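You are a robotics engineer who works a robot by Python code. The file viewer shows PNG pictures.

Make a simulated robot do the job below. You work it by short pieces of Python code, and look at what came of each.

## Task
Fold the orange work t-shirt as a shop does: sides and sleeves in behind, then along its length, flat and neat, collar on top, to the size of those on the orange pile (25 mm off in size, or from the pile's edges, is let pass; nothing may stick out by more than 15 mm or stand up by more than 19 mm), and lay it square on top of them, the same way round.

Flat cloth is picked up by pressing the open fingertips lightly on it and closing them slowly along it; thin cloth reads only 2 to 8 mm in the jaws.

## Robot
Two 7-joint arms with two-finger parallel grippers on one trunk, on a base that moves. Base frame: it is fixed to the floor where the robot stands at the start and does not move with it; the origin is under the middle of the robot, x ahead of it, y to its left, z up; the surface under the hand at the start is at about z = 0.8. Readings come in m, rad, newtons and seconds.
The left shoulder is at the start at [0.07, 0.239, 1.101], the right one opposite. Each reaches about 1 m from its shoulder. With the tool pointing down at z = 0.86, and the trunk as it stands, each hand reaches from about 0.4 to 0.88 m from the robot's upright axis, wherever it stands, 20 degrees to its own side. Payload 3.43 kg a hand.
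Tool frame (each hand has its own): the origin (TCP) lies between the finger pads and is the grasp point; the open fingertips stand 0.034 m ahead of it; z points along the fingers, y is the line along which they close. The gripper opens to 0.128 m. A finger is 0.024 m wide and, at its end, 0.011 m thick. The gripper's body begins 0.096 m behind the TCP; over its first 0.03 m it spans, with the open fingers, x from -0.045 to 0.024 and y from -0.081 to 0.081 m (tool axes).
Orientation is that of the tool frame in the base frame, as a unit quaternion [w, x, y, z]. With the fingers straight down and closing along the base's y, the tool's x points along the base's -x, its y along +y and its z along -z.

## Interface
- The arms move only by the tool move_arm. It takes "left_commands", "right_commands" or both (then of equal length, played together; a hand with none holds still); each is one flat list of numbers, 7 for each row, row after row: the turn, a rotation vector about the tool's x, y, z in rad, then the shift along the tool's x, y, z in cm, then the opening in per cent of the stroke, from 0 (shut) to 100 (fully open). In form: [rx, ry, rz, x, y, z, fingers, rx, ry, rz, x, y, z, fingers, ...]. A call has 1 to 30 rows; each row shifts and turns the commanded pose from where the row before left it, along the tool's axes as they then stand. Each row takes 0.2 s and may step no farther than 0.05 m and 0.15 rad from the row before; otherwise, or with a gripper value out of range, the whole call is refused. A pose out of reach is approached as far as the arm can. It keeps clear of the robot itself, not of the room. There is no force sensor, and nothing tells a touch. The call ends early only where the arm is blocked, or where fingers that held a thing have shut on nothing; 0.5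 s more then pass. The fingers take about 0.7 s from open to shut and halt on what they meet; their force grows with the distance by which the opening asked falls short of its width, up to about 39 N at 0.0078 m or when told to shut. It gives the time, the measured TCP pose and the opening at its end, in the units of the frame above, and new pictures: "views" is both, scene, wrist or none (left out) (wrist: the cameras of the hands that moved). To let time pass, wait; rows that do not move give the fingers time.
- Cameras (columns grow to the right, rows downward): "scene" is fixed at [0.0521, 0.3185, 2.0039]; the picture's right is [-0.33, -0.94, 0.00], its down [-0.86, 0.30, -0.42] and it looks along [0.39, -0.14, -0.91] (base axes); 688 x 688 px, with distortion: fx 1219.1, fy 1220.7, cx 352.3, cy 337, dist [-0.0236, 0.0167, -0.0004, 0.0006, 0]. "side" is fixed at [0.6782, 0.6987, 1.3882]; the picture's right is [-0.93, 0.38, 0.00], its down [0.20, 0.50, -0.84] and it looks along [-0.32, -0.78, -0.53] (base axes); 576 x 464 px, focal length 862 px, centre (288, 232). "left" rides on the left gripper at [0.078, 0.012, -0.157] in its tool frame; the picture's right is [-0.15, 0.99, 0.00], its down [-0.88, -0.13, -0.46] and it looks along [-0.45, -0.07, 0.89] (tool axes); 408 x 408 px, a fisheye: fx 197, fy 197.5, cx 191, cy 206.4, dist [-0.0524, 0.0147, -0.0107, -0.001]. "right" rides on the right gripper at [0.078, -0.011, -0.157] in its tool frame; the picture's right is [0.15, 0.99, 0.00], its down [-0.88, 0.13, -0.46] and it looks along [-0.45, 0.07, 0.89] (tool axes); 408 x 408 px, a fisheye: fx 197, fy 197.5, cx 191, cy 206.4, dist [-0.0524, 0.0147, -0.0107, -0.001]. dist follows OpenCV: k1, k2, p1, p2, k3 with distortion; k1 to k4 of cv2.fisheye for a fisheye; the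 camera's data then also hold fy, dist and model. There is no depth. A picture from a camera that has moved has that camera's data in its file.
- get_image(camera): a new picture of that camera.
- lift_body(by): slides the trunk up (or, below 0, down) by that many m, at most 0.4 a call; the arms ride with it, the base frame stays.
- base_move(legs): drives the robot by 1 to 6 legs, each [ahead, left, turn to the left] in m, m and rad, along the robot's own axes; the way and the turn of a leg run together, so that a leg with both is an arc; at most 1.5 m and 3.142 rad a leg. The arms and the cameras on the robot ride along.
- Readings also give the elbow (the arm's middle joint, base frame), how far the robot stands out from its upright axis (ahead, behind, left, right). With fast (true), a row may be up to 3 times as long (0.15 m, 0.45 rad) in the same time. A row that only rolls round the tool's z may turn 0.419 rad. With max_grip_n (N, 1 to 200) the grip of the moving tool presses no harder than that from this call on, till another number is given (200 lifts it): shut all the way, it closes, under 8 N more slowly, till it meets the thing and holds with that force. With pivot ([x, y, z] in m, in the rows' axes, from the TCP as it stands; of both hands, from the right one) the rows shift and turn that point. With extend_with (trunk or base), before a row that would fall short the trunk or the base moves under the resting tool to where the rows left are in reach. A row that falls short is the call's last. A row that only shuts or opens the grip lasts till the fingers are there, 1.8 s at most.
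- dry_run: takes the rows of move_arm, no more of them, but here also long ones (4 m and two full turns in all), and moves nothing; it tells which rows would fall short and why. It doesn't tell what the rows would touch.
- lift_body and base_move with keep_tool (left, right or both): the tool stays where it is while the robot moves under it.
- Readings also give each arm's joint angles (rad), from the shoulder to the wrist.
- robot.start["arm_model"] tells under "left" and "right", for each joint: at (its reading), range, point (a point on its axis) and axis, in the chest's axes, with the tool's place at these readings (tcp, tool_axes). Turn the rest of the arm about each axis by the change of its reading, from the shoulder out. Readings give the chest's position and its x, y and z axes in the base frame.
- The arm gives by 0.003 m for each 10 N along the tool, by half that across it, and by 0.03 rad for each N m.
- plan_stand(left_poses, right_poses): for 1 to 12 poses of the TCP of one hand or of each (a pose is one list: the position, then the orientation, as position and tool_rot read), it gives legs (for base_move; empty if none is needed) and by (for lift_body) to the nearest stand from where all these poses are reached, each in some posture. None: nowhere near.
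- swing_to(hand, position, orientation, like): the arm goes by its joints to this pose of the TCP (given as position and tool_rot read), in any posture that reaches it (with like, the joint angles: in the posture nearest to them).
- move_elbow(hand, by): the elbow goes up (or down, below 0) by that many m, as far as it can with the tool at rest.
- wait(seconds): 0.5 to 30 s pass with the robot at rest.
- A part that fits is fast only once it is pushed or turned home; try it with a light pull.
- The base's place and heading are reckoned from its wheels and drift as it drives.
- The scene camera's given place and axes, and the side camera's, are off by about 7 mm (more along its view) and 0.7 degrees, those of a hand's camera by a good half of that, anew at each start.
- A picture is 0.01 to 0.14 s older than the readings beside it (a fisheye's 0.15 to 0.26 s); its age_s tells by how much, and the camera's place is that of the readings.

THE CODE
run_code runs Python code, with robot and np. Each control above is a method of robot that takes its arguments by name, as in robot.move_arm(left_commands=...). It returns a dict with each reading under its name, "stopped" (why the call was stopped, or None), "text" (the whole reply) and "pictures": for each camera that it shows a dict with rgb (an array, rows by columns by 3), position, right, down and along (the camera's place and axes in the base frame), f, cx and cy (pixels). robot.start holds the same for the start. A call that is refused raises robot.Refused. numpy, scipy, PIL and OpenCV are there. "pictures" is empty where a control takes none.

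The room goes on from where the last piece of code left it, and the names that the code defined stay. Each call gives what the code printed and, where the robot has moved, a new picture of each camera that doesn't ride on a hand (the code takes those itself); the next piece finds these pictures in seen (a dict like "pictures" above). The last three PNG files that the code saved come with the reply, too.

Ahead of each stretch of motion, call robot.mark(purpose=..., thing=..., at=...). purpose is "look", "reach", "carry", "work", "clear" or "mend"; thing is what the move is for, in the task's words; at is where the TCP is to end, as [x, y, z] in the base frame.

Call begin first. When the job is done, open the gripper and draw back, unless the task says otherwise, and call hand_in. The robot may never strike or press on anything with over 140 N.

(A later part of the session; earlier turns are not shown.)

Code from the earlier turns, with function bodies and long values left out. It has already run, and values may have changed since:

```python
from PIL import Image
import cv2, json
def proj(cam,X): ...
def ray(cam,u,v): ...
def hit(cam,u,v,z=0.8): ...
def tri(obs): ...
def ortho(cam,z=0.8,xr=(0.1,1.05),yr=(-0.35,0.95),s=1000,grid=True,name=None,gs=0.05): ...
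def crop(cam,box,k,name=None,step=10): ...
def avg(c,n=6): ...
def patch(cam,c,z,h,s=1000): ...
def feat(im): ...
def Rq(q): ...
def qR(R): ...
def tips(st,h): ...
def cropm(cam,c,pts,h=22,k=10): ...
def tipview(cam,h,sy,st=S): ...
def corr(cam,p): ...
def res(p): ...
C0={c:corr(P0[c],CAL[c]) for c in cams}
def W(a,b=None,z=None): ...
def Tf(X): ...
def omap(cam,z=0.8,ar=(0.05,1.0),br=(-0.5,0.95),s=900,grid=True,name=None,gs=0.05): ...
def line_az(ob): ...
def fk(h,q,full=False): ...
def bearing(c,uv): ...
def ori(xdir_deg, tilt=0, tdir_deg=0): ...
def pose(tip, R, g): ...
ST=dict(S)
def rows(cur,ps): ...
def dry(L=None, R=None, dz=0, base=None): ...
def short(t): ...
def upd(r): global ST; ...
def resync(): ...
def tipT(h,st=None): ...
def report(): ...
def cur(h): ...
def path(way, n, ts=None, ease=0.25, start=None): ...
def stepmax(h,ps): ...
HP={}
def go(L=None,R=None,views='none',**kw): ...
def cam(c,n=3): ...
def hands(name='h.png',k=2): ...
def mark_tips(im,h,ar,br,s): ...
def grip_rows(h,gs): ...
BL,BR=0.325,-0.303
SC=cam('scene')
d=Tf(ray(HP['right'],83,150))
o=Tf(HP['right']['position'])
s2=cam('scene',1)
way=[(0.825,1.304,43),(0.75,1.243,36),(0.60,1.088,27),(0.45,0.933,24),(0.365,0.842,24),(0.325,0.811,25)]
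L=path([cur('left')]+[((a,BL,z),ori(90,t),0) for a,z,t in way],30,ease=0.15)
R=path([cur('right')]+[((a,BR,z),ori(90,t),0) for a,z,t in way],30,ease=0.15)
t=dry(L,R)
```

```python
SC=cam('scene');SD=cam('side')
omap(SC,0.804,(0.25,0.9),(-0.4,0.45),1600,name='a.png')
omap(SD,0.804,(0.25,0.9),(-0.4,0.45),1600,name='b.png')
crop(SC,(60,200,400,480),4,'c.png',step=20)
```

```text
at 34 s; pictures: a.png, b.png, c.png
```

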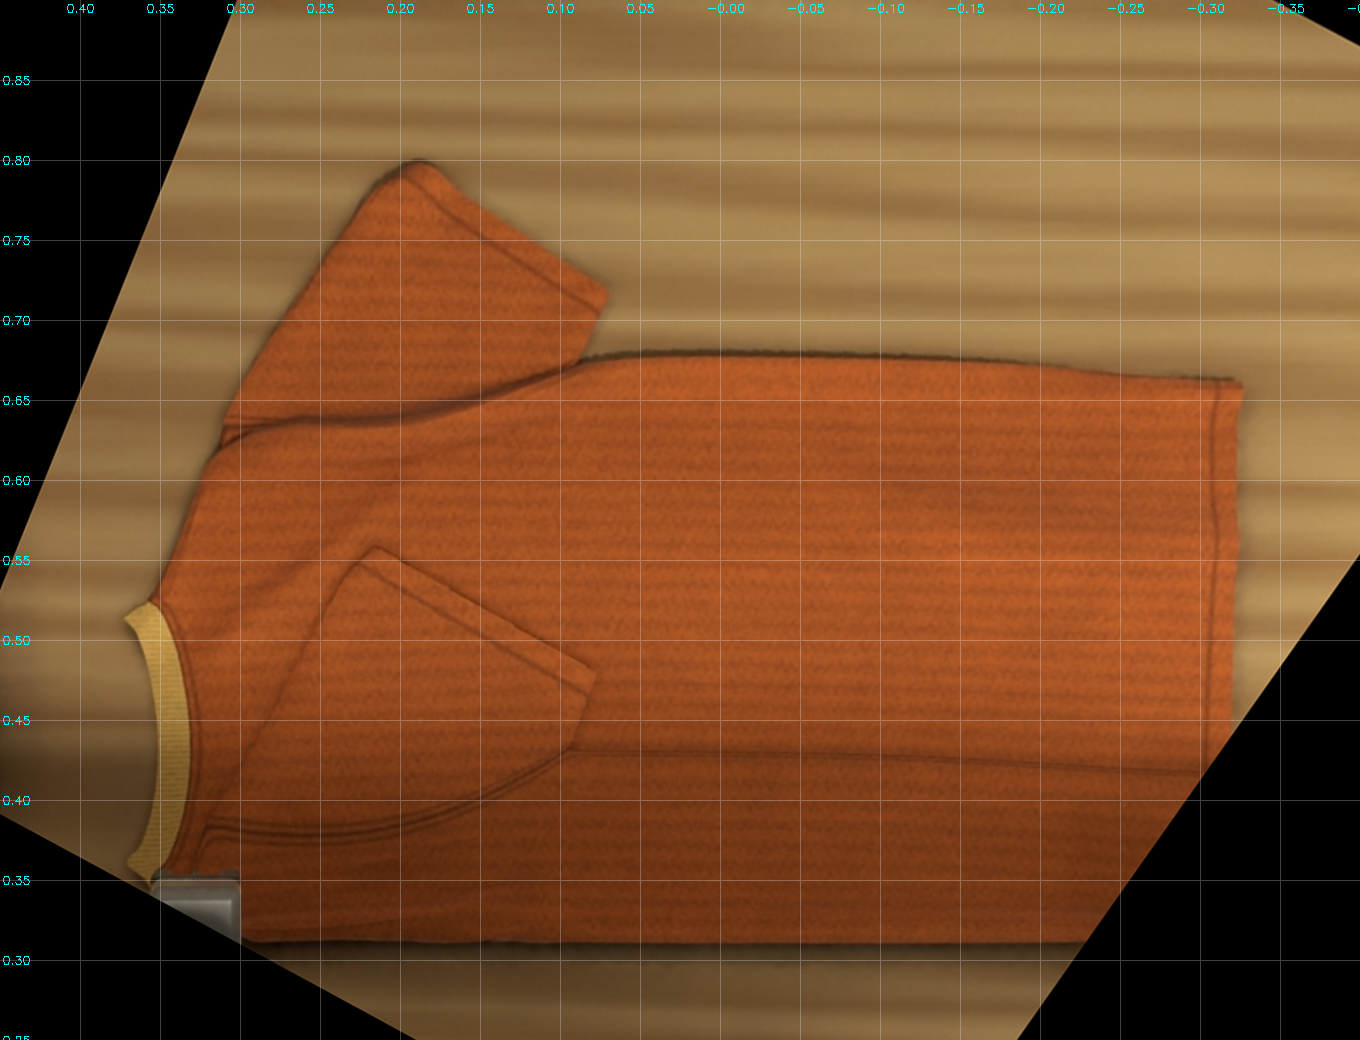

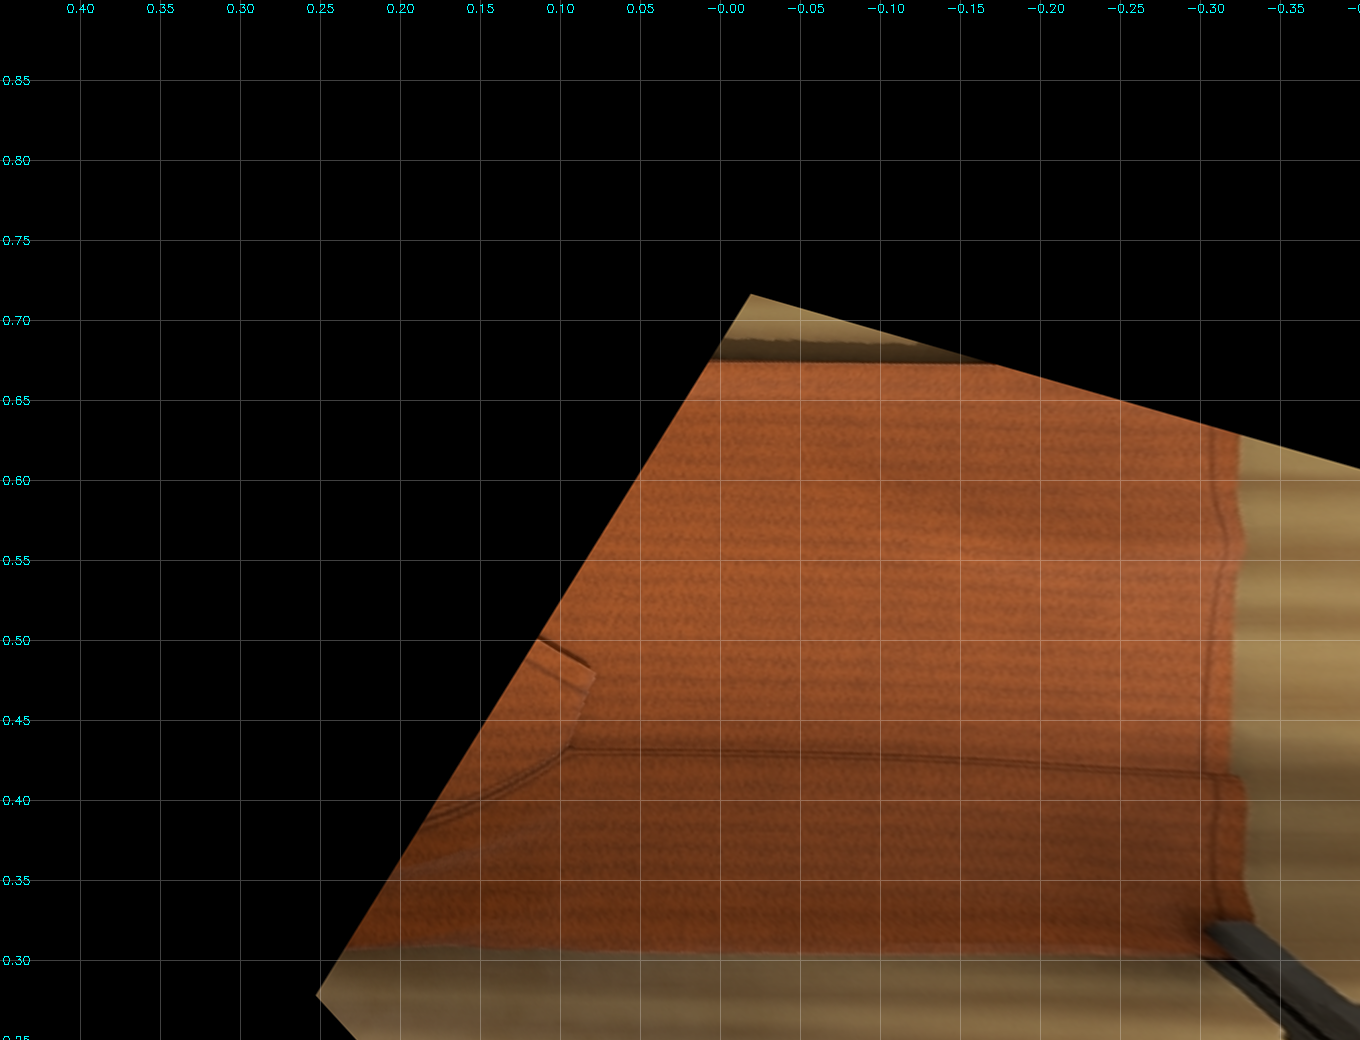

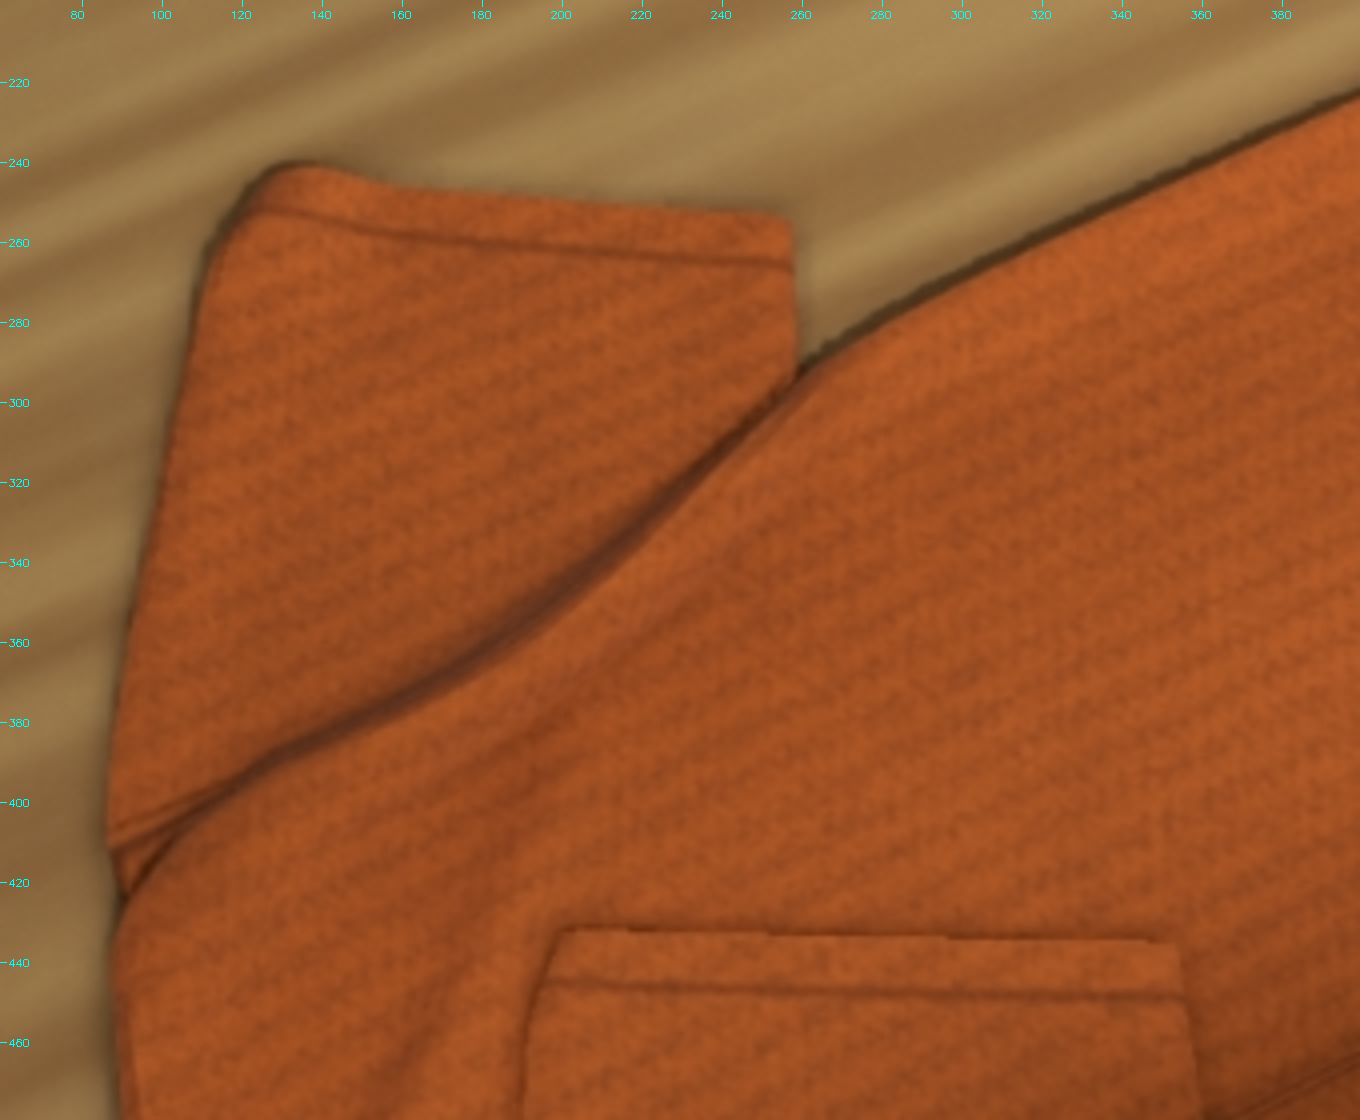

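```python
def rel(b,b2,a2):
    return [((0.323,b,0.816),ori(90,24),0.016),((0.318,b,0.828),ori(90,21),0.03),((0.315,b,0.862),ori(90,15),0.04),((0.36,(2*b+b2)/3,0.92),ori(90,6),0.04),((a2,b2,0.94),ori(90,0),0.04)]
ts=[0,2,3.5,5.5,8.5,14]
L=path([cur('left')]+rel(BL,0.21,0.62),17,ts=ts,ease=0.1)
R=path([cur('right')]+rel(BR,-0.30,0.54),17,ts=ts,ease=0.1)
print(stepmax('left',L),stepmax('right',R));t=dry(L,R);print(t)
```

```text
(np.float64(0.047), np.float64(5.35)) (np.float64(0.047), np.float64(3.45))
right hand would fall short: row 7 (row 7: joint 4 at its end (1 is at the shoulder); short by 0.018 m and 0.052 rad; another posture of the arm reaches the last pose; with extend_with the robot looks for a place from which the rows are in reach)
at 34 s; pictures: scene, side
```

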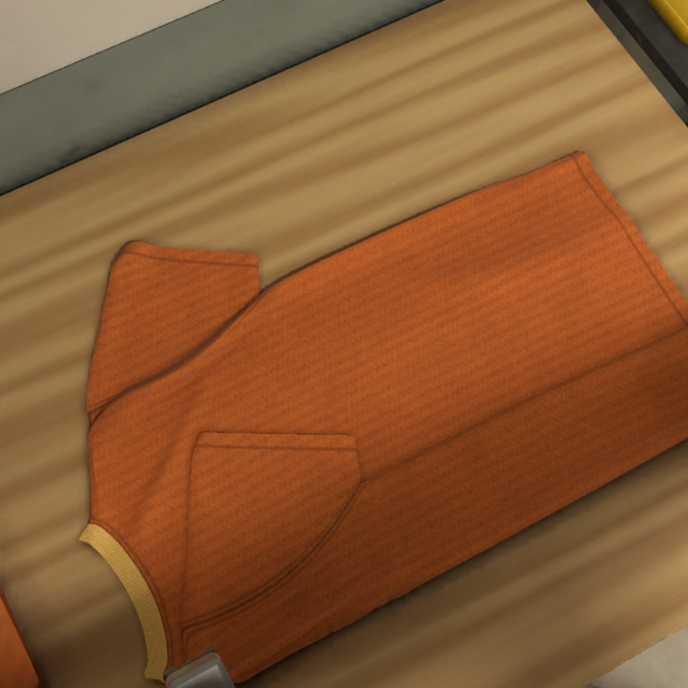

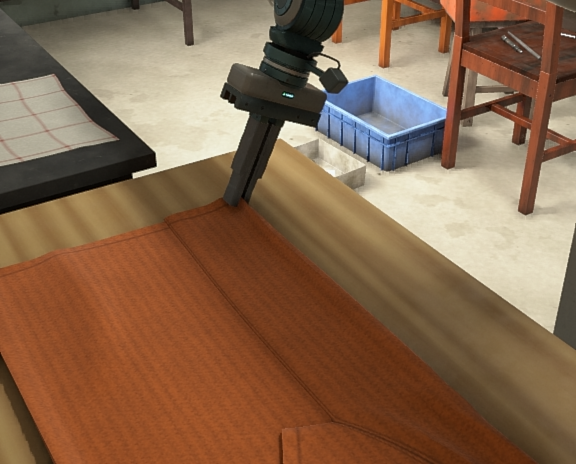

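```python
def rel(b,b2,a2):
    return [((0.324,b,0.816),ori(90,22),0.016),((0.320,b,0.828),ori(90,17),0.03),((0.320,b,0.86),ori(90,7),0.04),((0.375,(3*b+b2)/4,0.905),ori(90,0),0.04),((a2,b2,0.90),ori(90,0),0.04)]
ts=[0,2,3.5,5.5,8.5,17]
L=path([cur('left')]+rel(BL,0.19,0.68),20,ts=ts,ease=0.1)
R=path([cur('right')]+rel(BR,-0.30,0.55),20,ts=ts,ease=0.1)
print(stepmax('left',L),stepmax('right',R));t=dry(L,R);print(t)
if t.startswith('every') and stepmax('left',L)[1]<5:
    robot.mark(purpose='clear',thing='orange work t-shirt',at=[float(v) for v in L[-1][0]])
    go(L,R);hands()
```

```text
(np.float64(0.081), np.float64(4.22)) (np.float64(0.081), np.float64(2.78))
every row is in reach
t 39.9 stopped None base [-0.0665, -0.0067, 0.169] chest [-0.0614, -0.0066, 1.3017]
left tip [0.6793 0.1895 0.9018] err mm [-0.8 -0.5  1.8] rot [-0.    -0.003  0.003] w 0.04 q [ 1.54  0.39 -1.9   1.12  1.69 -1.25 -0.85] elb [0.41 0.38 1.28]
right tip [ 0.5493 -0.3004  0.9015] err mm [-0.8 -0.5  1.5] rot [ 0.001 -0.002 -0.002] w 0.04 q [ 1.15  0.82 -1.28  1.7  -1.86  1.57 -0.74] elb [ 0.29 -0.53  1.18]
at 40 s; pictures: scene, side, h.png
```

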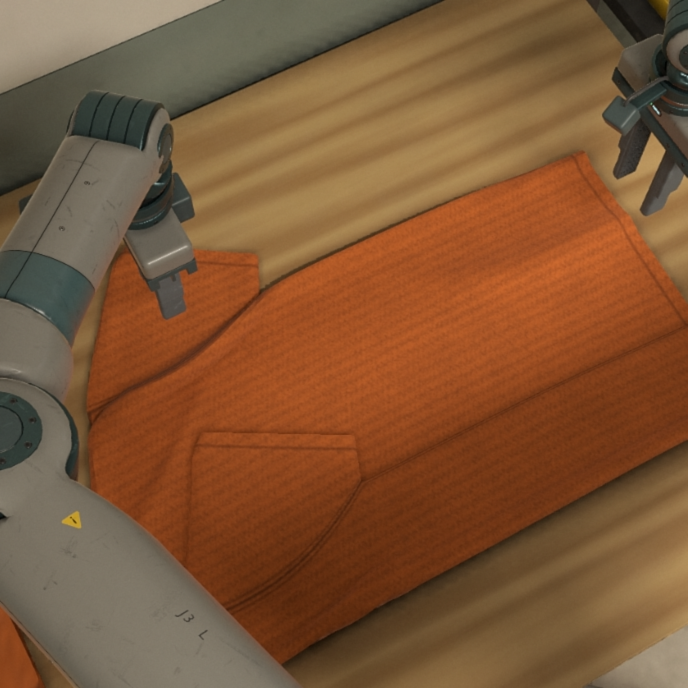

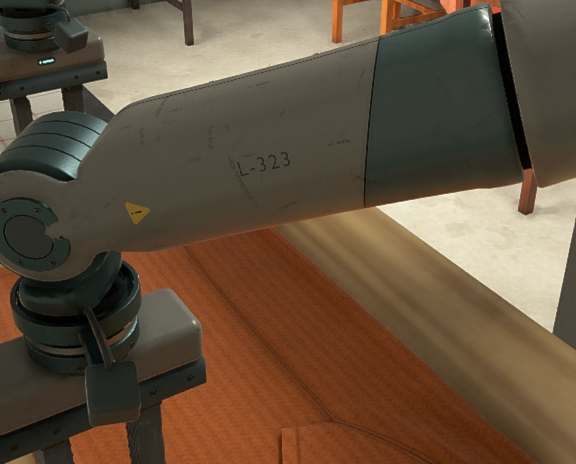

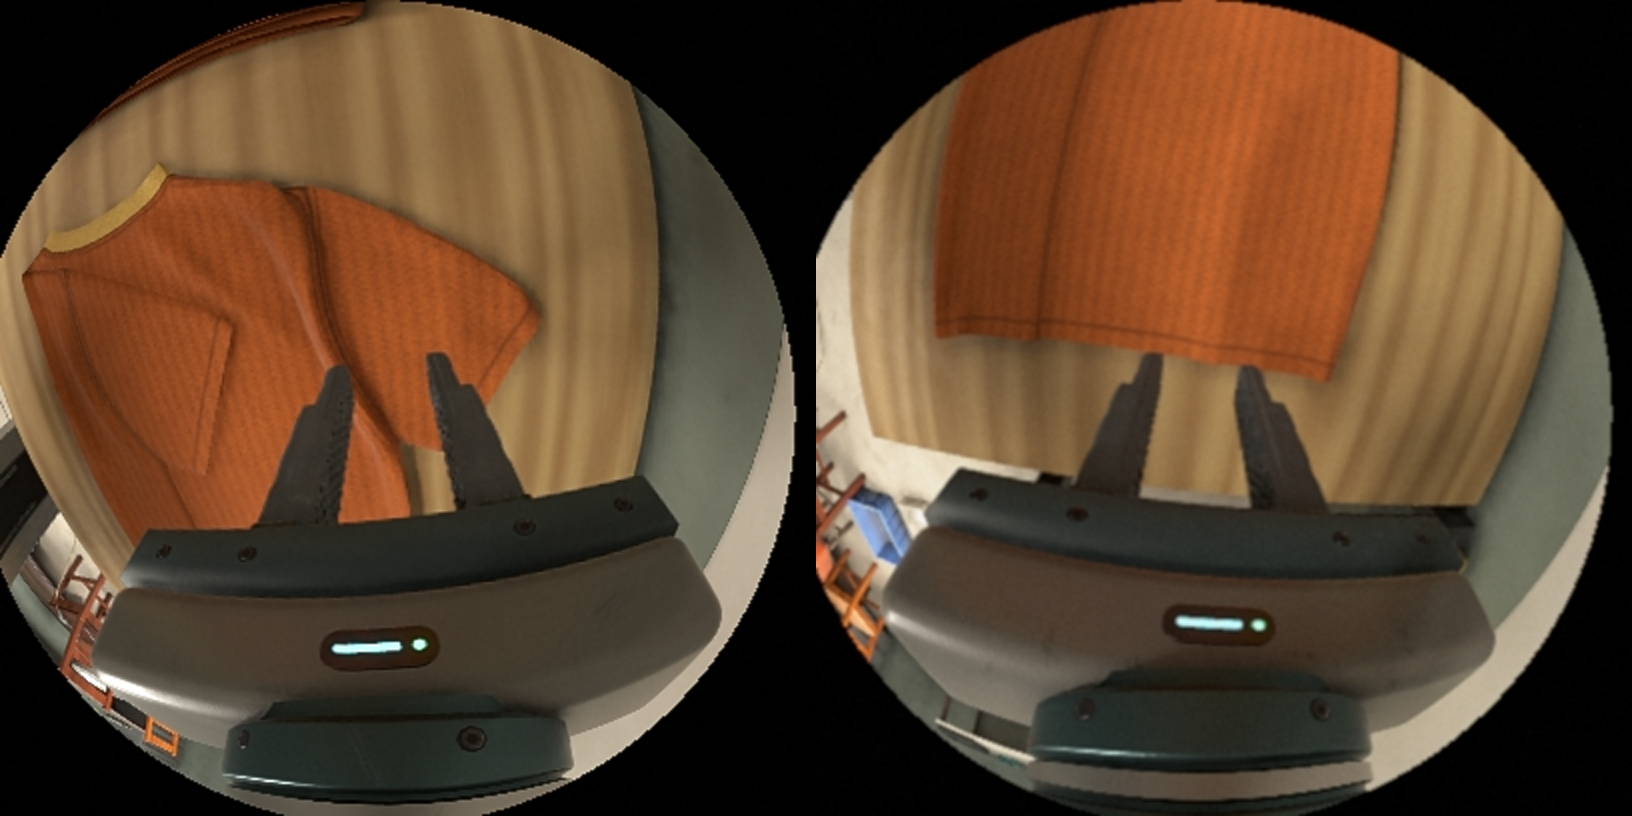

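```python
SC=cam('scene');SD=cam('side');H2=dict(HP)
omap(SC,0.805,(0.25,0.9),(-0.4,0.45),1500,name='a.png')
a=omap(HP['left'],0.805,(0.25,0.85),(0.0,0.45),1600);b=omap(HP['right'],0.805,(0.25,0.85),(-0.38,-0.0),1600)
Image.fromarray(np.hstack([a,b])).save('b.png')
crop(HP['left'],(0,70,290,270),5,'c.png')
```

```text
at 40 s; pictures: a.png, b.png, c.png
```

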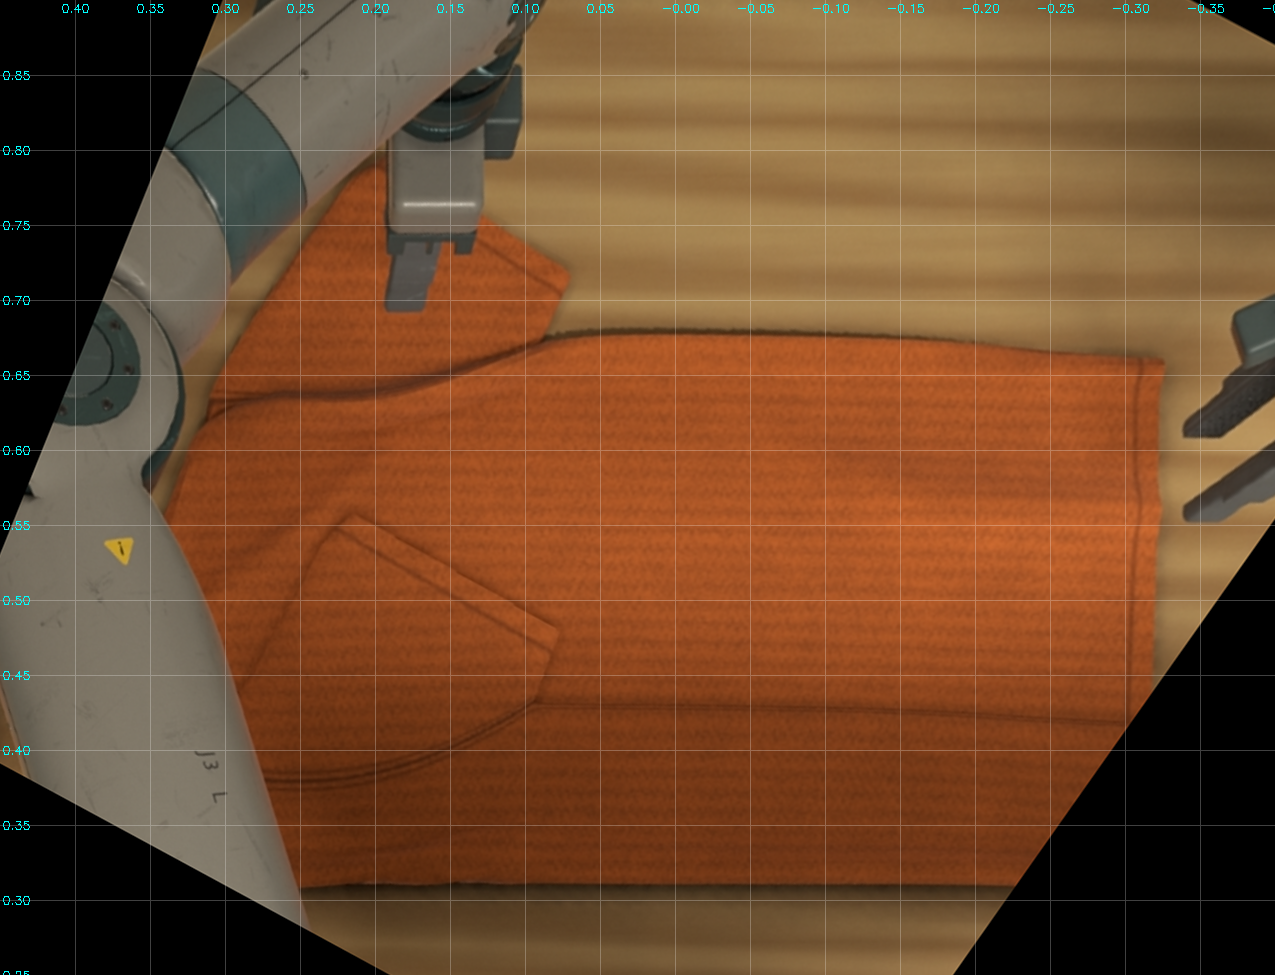

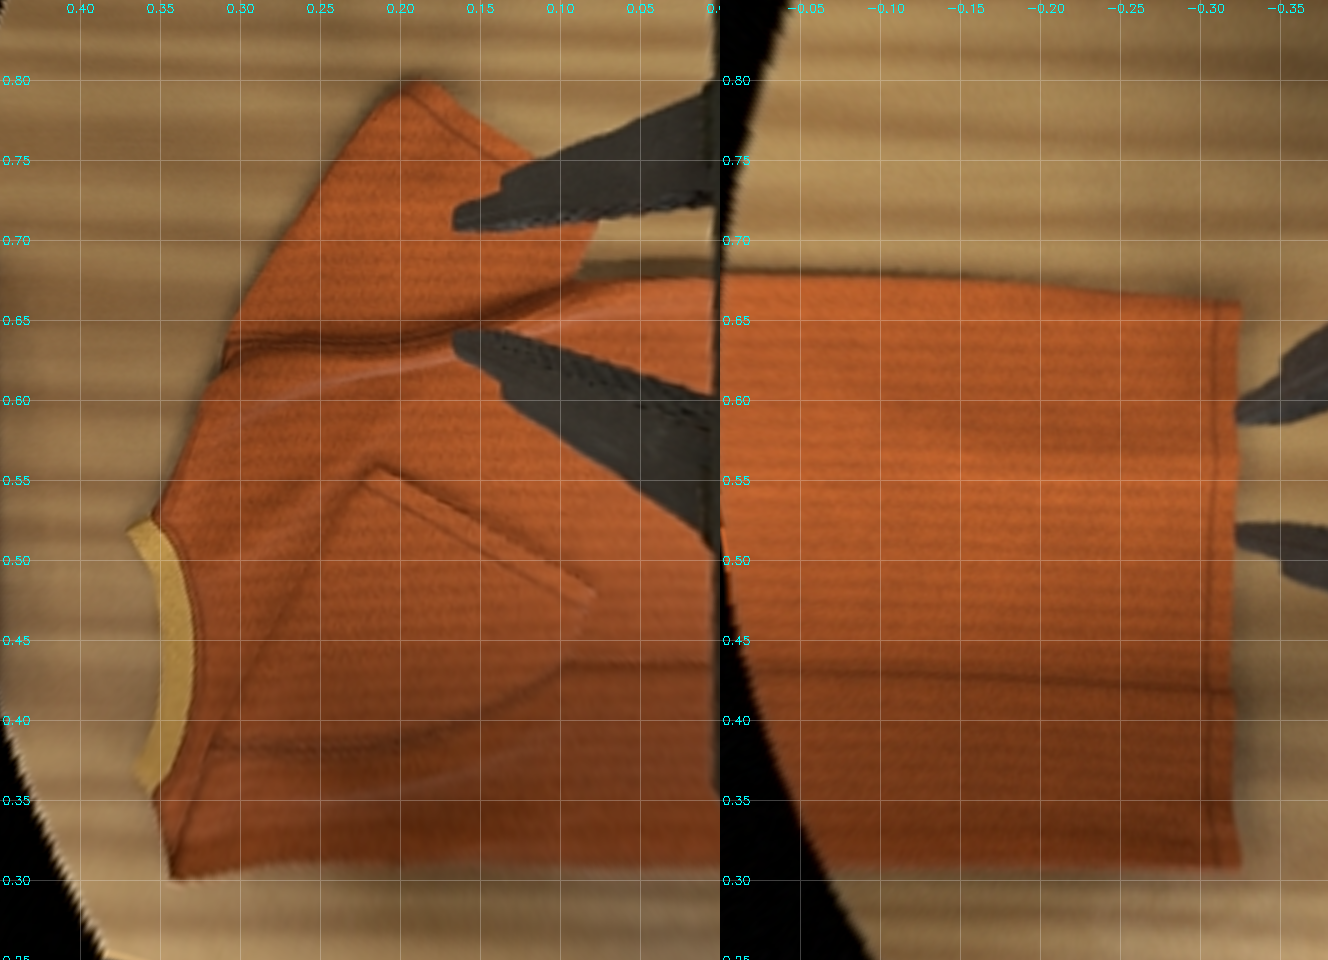

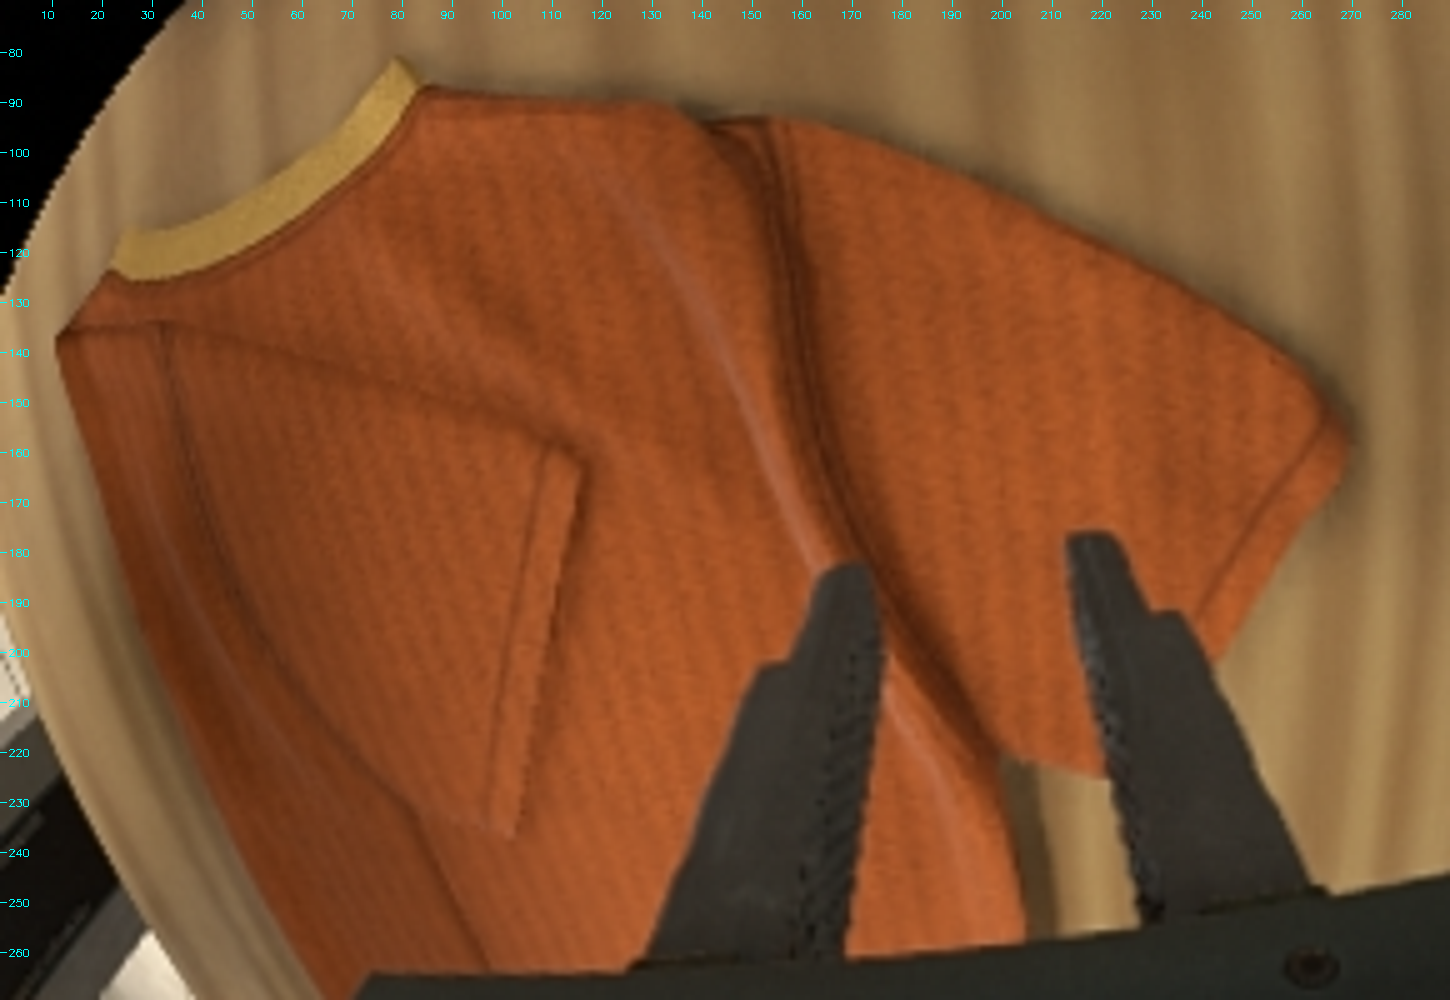

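```python
R_=cam('right',8)
im=crop(R_,(45,110,285,205),6)
g=cv2.cvtColor(im,cv2.COLOR_RGB2GRAY).astype(float);g=np.clip((g-cv2.GaussianBlur(g,(0,0),40))*6+128,0,255).astype(np.uint8)
Image.fromarray(np.vstack([im,np.dstack([g]*3)])).save('a.png')
# count knit stripes across the shirt at several stations
m0=omap(C0['scene'],0.803,(0.28,0.80),(-0.3,0.05),2000,grid=False);m1=omap(R_,0.805,(0.28,0.80),(-0.33,0.0),2000,grid=False)
def hp(m):
    g=cv2.cvtColor(m,cv2.COLOR_RGB2GRAY).astype(float);g=cv2.GaussianBlur(g,(0,0),sigmaX=10,sigmaY=1.5);return np.clip((g-cv2.GaussianBlur(g,(0,0),12))*25+128,0,255).astype(np.uint8)
Image.fromarray(np.hstack([hp(m0),hp(m1)])).save('b.png')
```

```text
at 40 s; pictures: a.png, b.png
```

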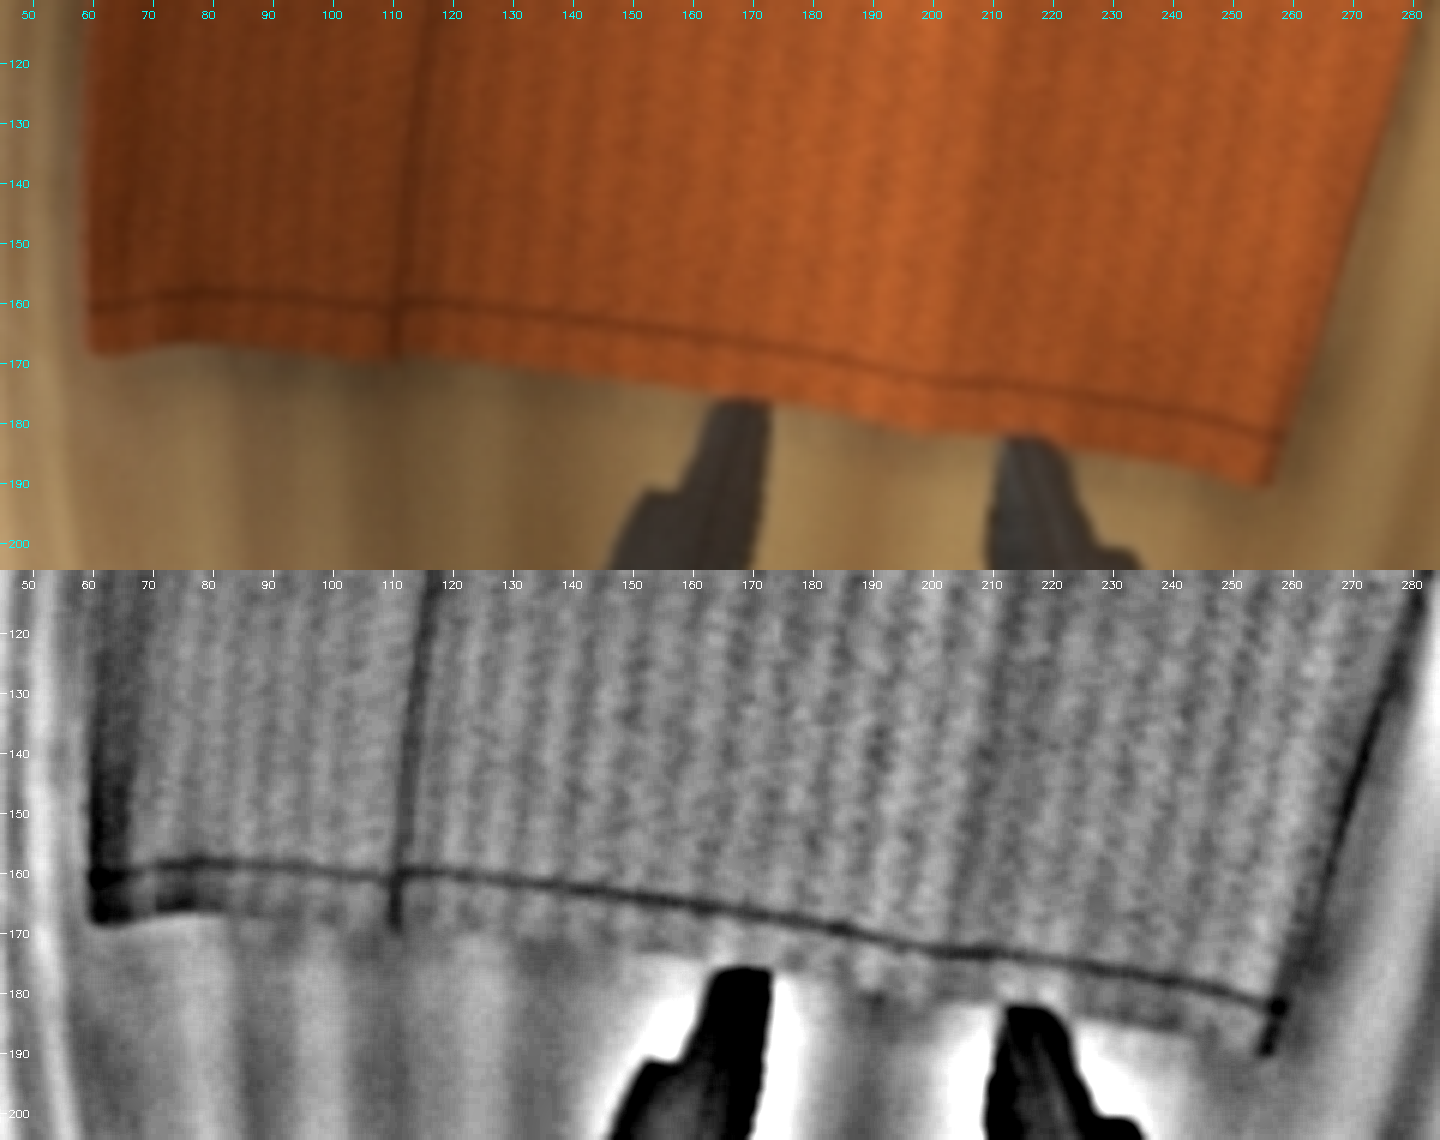

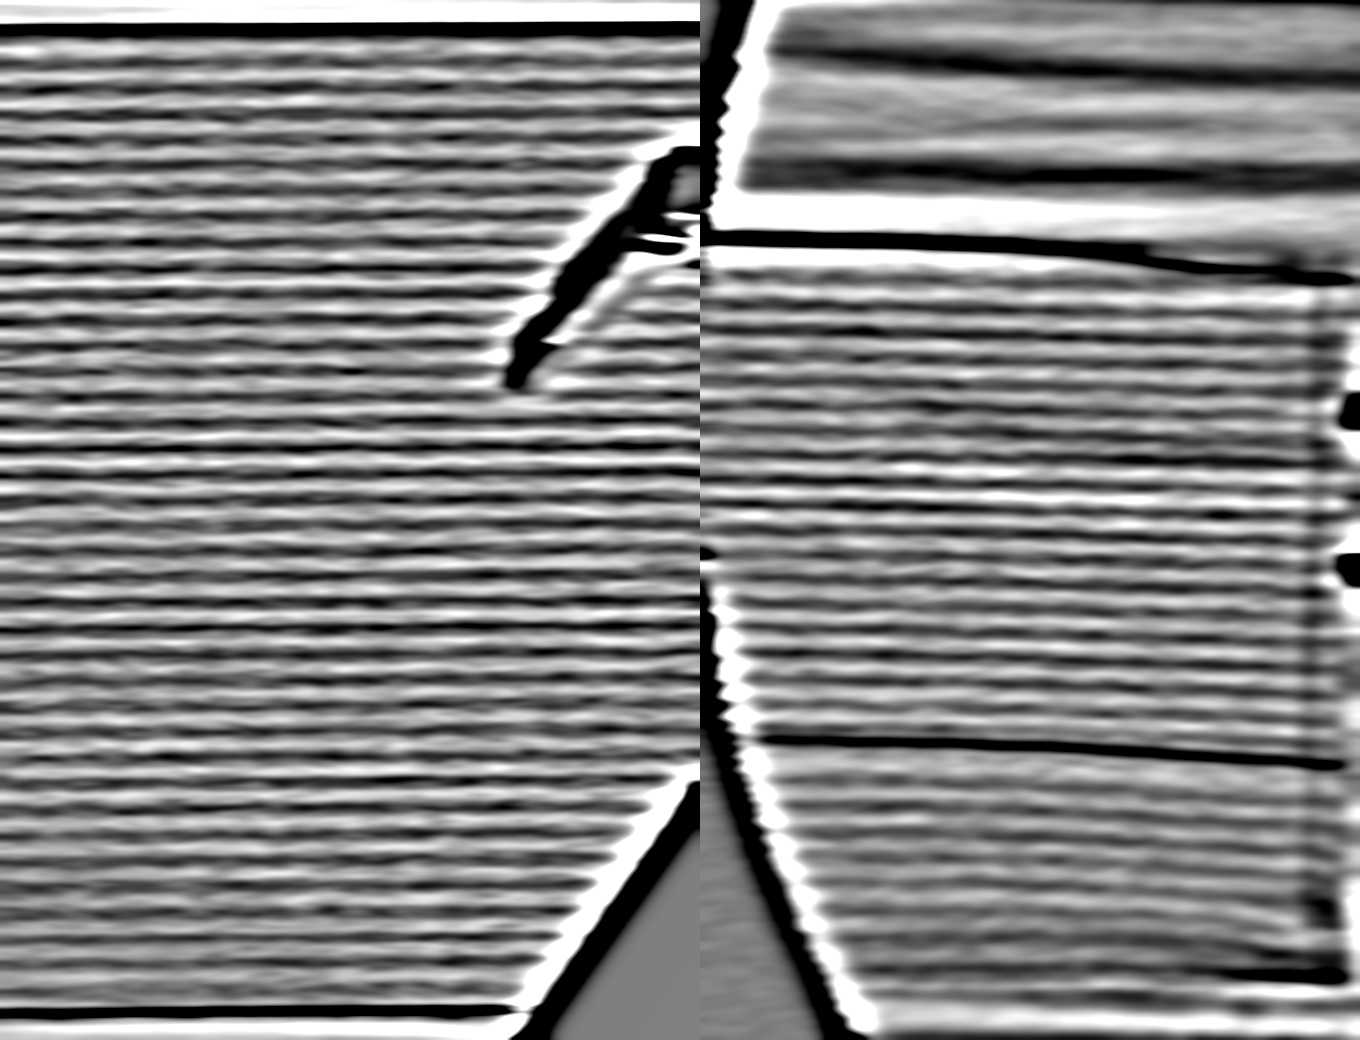

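```python
def period(c,z,ar,b0,w=0.03):
    m=omap(c,z,ar,(b0-w,b0+w),2000,grid=False)
    g=np.log(cv2.cvtColor(m,cv2.COLOR_RGB2GRAY).astype(float)+1).mean(1)
    g=g-cv2.GaussianBlur(g[:,None],(0,0),15)[:,0];g*=np.hanning(len(g))
    F=np.abs(np.fft.rfft(g,32768));f=np.fft.rfftfreq(32768,0.5);k=(f>1/18)&(f<1/9)
    return round(1/f[k][F[k].argmax()],2)
print('start',[period(C0['scene'],0.803,(0.36,0.76),b) for b in(0.05,-0.05,-0.15)])
for nm,c in(('scene',SC),('right',R_)):
    print(nm,'body',[period(c,0.804,(0.45,0.65),b) for b in(0.02,-0.05,-0.15,-0.22,-0.27)],'flap',[period(c,0.808,(0.325,0.415),b) for b in(0.02,-0.05,-0.15,-0.22,-0.27)])
```

```text
start [np.float64(12.87), np.float64(12.86), np.float64(12.85)]
scene body [np.float64(12.5), np.float64(12.53), np.float64(12.68), np.float64(12.75), np.float64(12.71)] flap [np.float64(12.61), np.float64(12.59), np.float64(12.37), np.float64(12.62), np.float64(12.31)]
right body [np.float64(11.35), np.float64(12.44), np.float64(12.45), np.float64(12.51), np.float64(12.56)] flap [np.float64(12.86), np.float64(10.49), np.float64(12.38), np.float64(12.1), np.float64(12.33)]
at 40 s; pictures: none, as the robot has not moved
```

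```python
def baseT(): 
    x,y,h=ST['robot x, y, heading'];return Tf([x,y,0])[:2],np.degrees(h)-9.5
print(baseT())
def bdelta(A,B,psi):
    (a,b),h=baseT();d=W([A-a,B-b,0]);return (d[0],d[1],np.radians(psi-h))
for A,B,psi in[(0.0,0,0),(0.0,-0.08,0),(0.0,-0.08,-8),(-0.02,-0.08,-8)]:
    bd=bdelta(A,B,psi)
    L=[pose(p_,ori(90,t),0.03) for p_,t in[((0.775,0.19,0.85),0),((0.775,0.19,0.80),0),((0.58,0.19,0.98),10),((0.45,0.19,0.9),20),((0.385,0.19,0.815),20),((0.385,0.15,0.88),0)]]
    R=[pose(p_,ori(90,t),0.03) for p_,t in[((0.635,-0.3,0.85),0),((0.635,-0.3,0.80),0),((0.57,-0.3,0.85),10),((0.53,-0.3,0.83),20),((0.52,-0.3,0.815),30),((0.52,-0.3,0.88),0)]]
    print(A,B,psi,'fold2:',short(dry(L,R,0,bd)))
    for xl,xr in[(180,180),(180,0),(0,0)]:
        L2=L+[pose((0.36,-0.1,0.88),ori((90+xl)/2),0.03),pose((0.34,-0.295,0.86),ori(xl),0.03),pose((0.34,-0.295,0.805),ori(xl),0.03)]
        R2=R+[pose((0.54,-0.3,0.88),ori((90+xr)/2),0.03),pose((0.545,-0.295,0.86),ori(xr),0.03),pose((0.545,-0.295,0.805),ori(xr),0.03)]
        print('    hem',xl,xr,short(dry(L2,R2,0,bd)))
```

```text
(array([-0.06669381,  0.00436755]), np.float64(0.18298673771091245))
0.0 0 0 fold2: every row is in reach
    hem 180 180 left hand would fall short: row 8, 9 (row 8: the arm would meet the robot's body; short by 0.014 m and 0.052 rad; no clear posture reaches the last pose from here; it does with the base -0.071 m ahead and -0.071 to the left; it does with the tool turned by [-0.262, -0.052, 0.0] rad about the base axes)
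    hem 180 0 left hand would fall short: row 8, 9 (row 8: the arm would meet the robot's body; short by 0.014 m and 0.052 rad; no clear posture reaches the last pose from here; it does with the base -0.071 m ahead and -0.071 to the left; it does with the tool turned by [-0.262, -0.052, 0.0] rad about the base axes)
    hem 0 0 left hand would fall short: row 8, 9 (row 8: the arm would meet the robot's body; short by 0.021 m and 0.087 rad; no clear posture reaches the last pose from here; it does with the base -0.071 m ahead and -0.071 to the left; it does with the tool turned by [-0.262, -0.052, 0.0] rad about the base axes)
0.0 -0.08 0 fold2: every row is in reach
    hem 180 180 every row is in reach
    hem 180 0 every row is in reach
    hem 0 0 every row is in reach
0.0 -0.08 -8 fold2: left hand would fall short: row 4, 5, 6 (row 4: joint 4 at its end; short by 0.021 m and 0.035 rad; another posture of the arm reaches the last pose)
    hem 180 180 left hand would fall short: row 4, 5, 6 (row 4: joint 4 at its end; short by 0.021 m and 0.035 rad; another posture of the arm reaches the last pose)
    hem 180 0 left hand would fall short: row 4, 5, 6 (row 4: joint 4 at its end; short by 0.021 m and 0.035 rad; another posture of the arm reaches the last pose)
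    hem 0 0 left hand would fall short: row 4, 5, 6 (row 4: joint 4 at its end; short by 0.021 m and 0.035 rad; another posture of the arm reaches the last pose)
-0.02 -0.08 -8 fold2: left hand would fall short: row 5 (row 5: joint 4 at its end; short by 0.083 m and 0.0 rad; another posture of the arm reaches the last pose)
    hem 180 180 left hand would fall short: row 5 (row 5: joint 4 at its end; short by 0.083 m and 0.0 rad; another posture of the arm reaches the last pose)
    hem 180 0 left hand would fall short: row 5 (row 5: joint 4 at its end; short by 0.083 m and 0.0 rad; another posture of the arm reaches the last pose)
    hem 0 0 left hand would fall short: row 5 (row 5: joint 4 at its end; short by 0.083 m and 0.0 rad; another posture of the arm reaches the last pose)
at 40 s; pictures: scene, side
```

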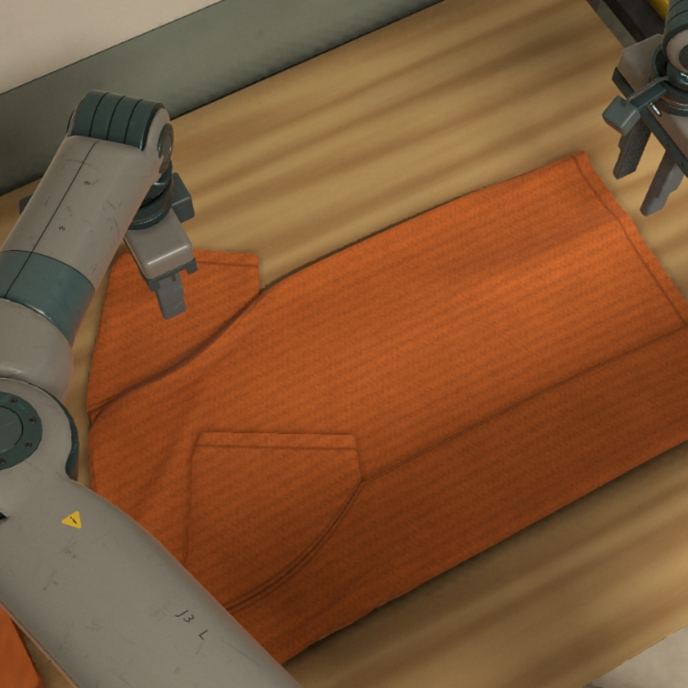

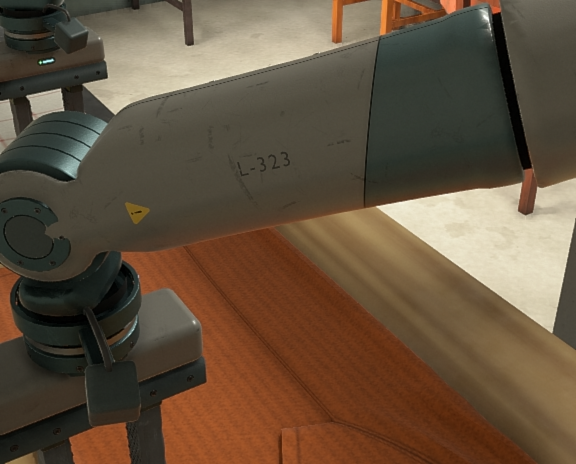

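```python
robot.mark(purpose='reach',thing='orange work t-shirt',at=[float(v) for v in pose((0.765,0.19,0.80),ori(90),0)[0]])
r=upd(robot.base_move(legs=[[0.066,-0.084,0.0]],keep_tool='both'));print(r['stopped'],baseT());resync()
L=path([cur('left'),((0.75,0.191,0.86),ori(90),0.036),((0.766,0.191,0.828),ori(90),0.036)],7,ease=0.4)
R=path([cur('right'),((0.62,-0.301,0.86),ori(90),0.036),((0.632,-0.301,0.828),ori(90),0.036)],7,ease=0.4)
t=dry(L,R);print(t)
if t.startswith('every') and not r['stopped']:
    go(L,R);hands()
    a=mark_tips(omap(HP['left'],0.804,(0.5,0.85),(0.05,0.4),2000),'left',(0.5,0.85),(0.05,0.4),2000)
    b=mark_tips(omap(HP['right'],0.804,(0.5,0.85),(-0.38,-0.1),2000),'right',(0.5,0.85),(-0.38,-0.1),2000)
    Image.fromarray(np.hstack([a,b])).save('a.png')
```

```text
None (array([-0.00445728, -0.07813592]), np.float64(-0.046196380341417154))
every row is in reach
t 44.8 stopped None base [0.0085, -0.0778, 0.165] chest [0.0153, -0.0751, 1.3036]
left tip [0.7666 0.1905 0.8278] err mm [ 0.7 -0.4 -0.2] rot [-0.001  0.002  0.003] w 0.037 q [ 1.4   0.39 -1.88  0.85  1.7  -1.18 -1.12] elb [0.47 0.3  1.23]
right tip [ 0.632  -0.3017  0.8276] err mm [-0.1 -0.8 -0.4] rot [ 0.003 -0.    -0.002] w 0.037 q [ 1.08  0.63 -1.33  1.55 -1.96  1.5  -0.68] elb [ 0.39 -0.54  1.14]
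at 45 s; pictures: scene, side, h.png, a.png
```

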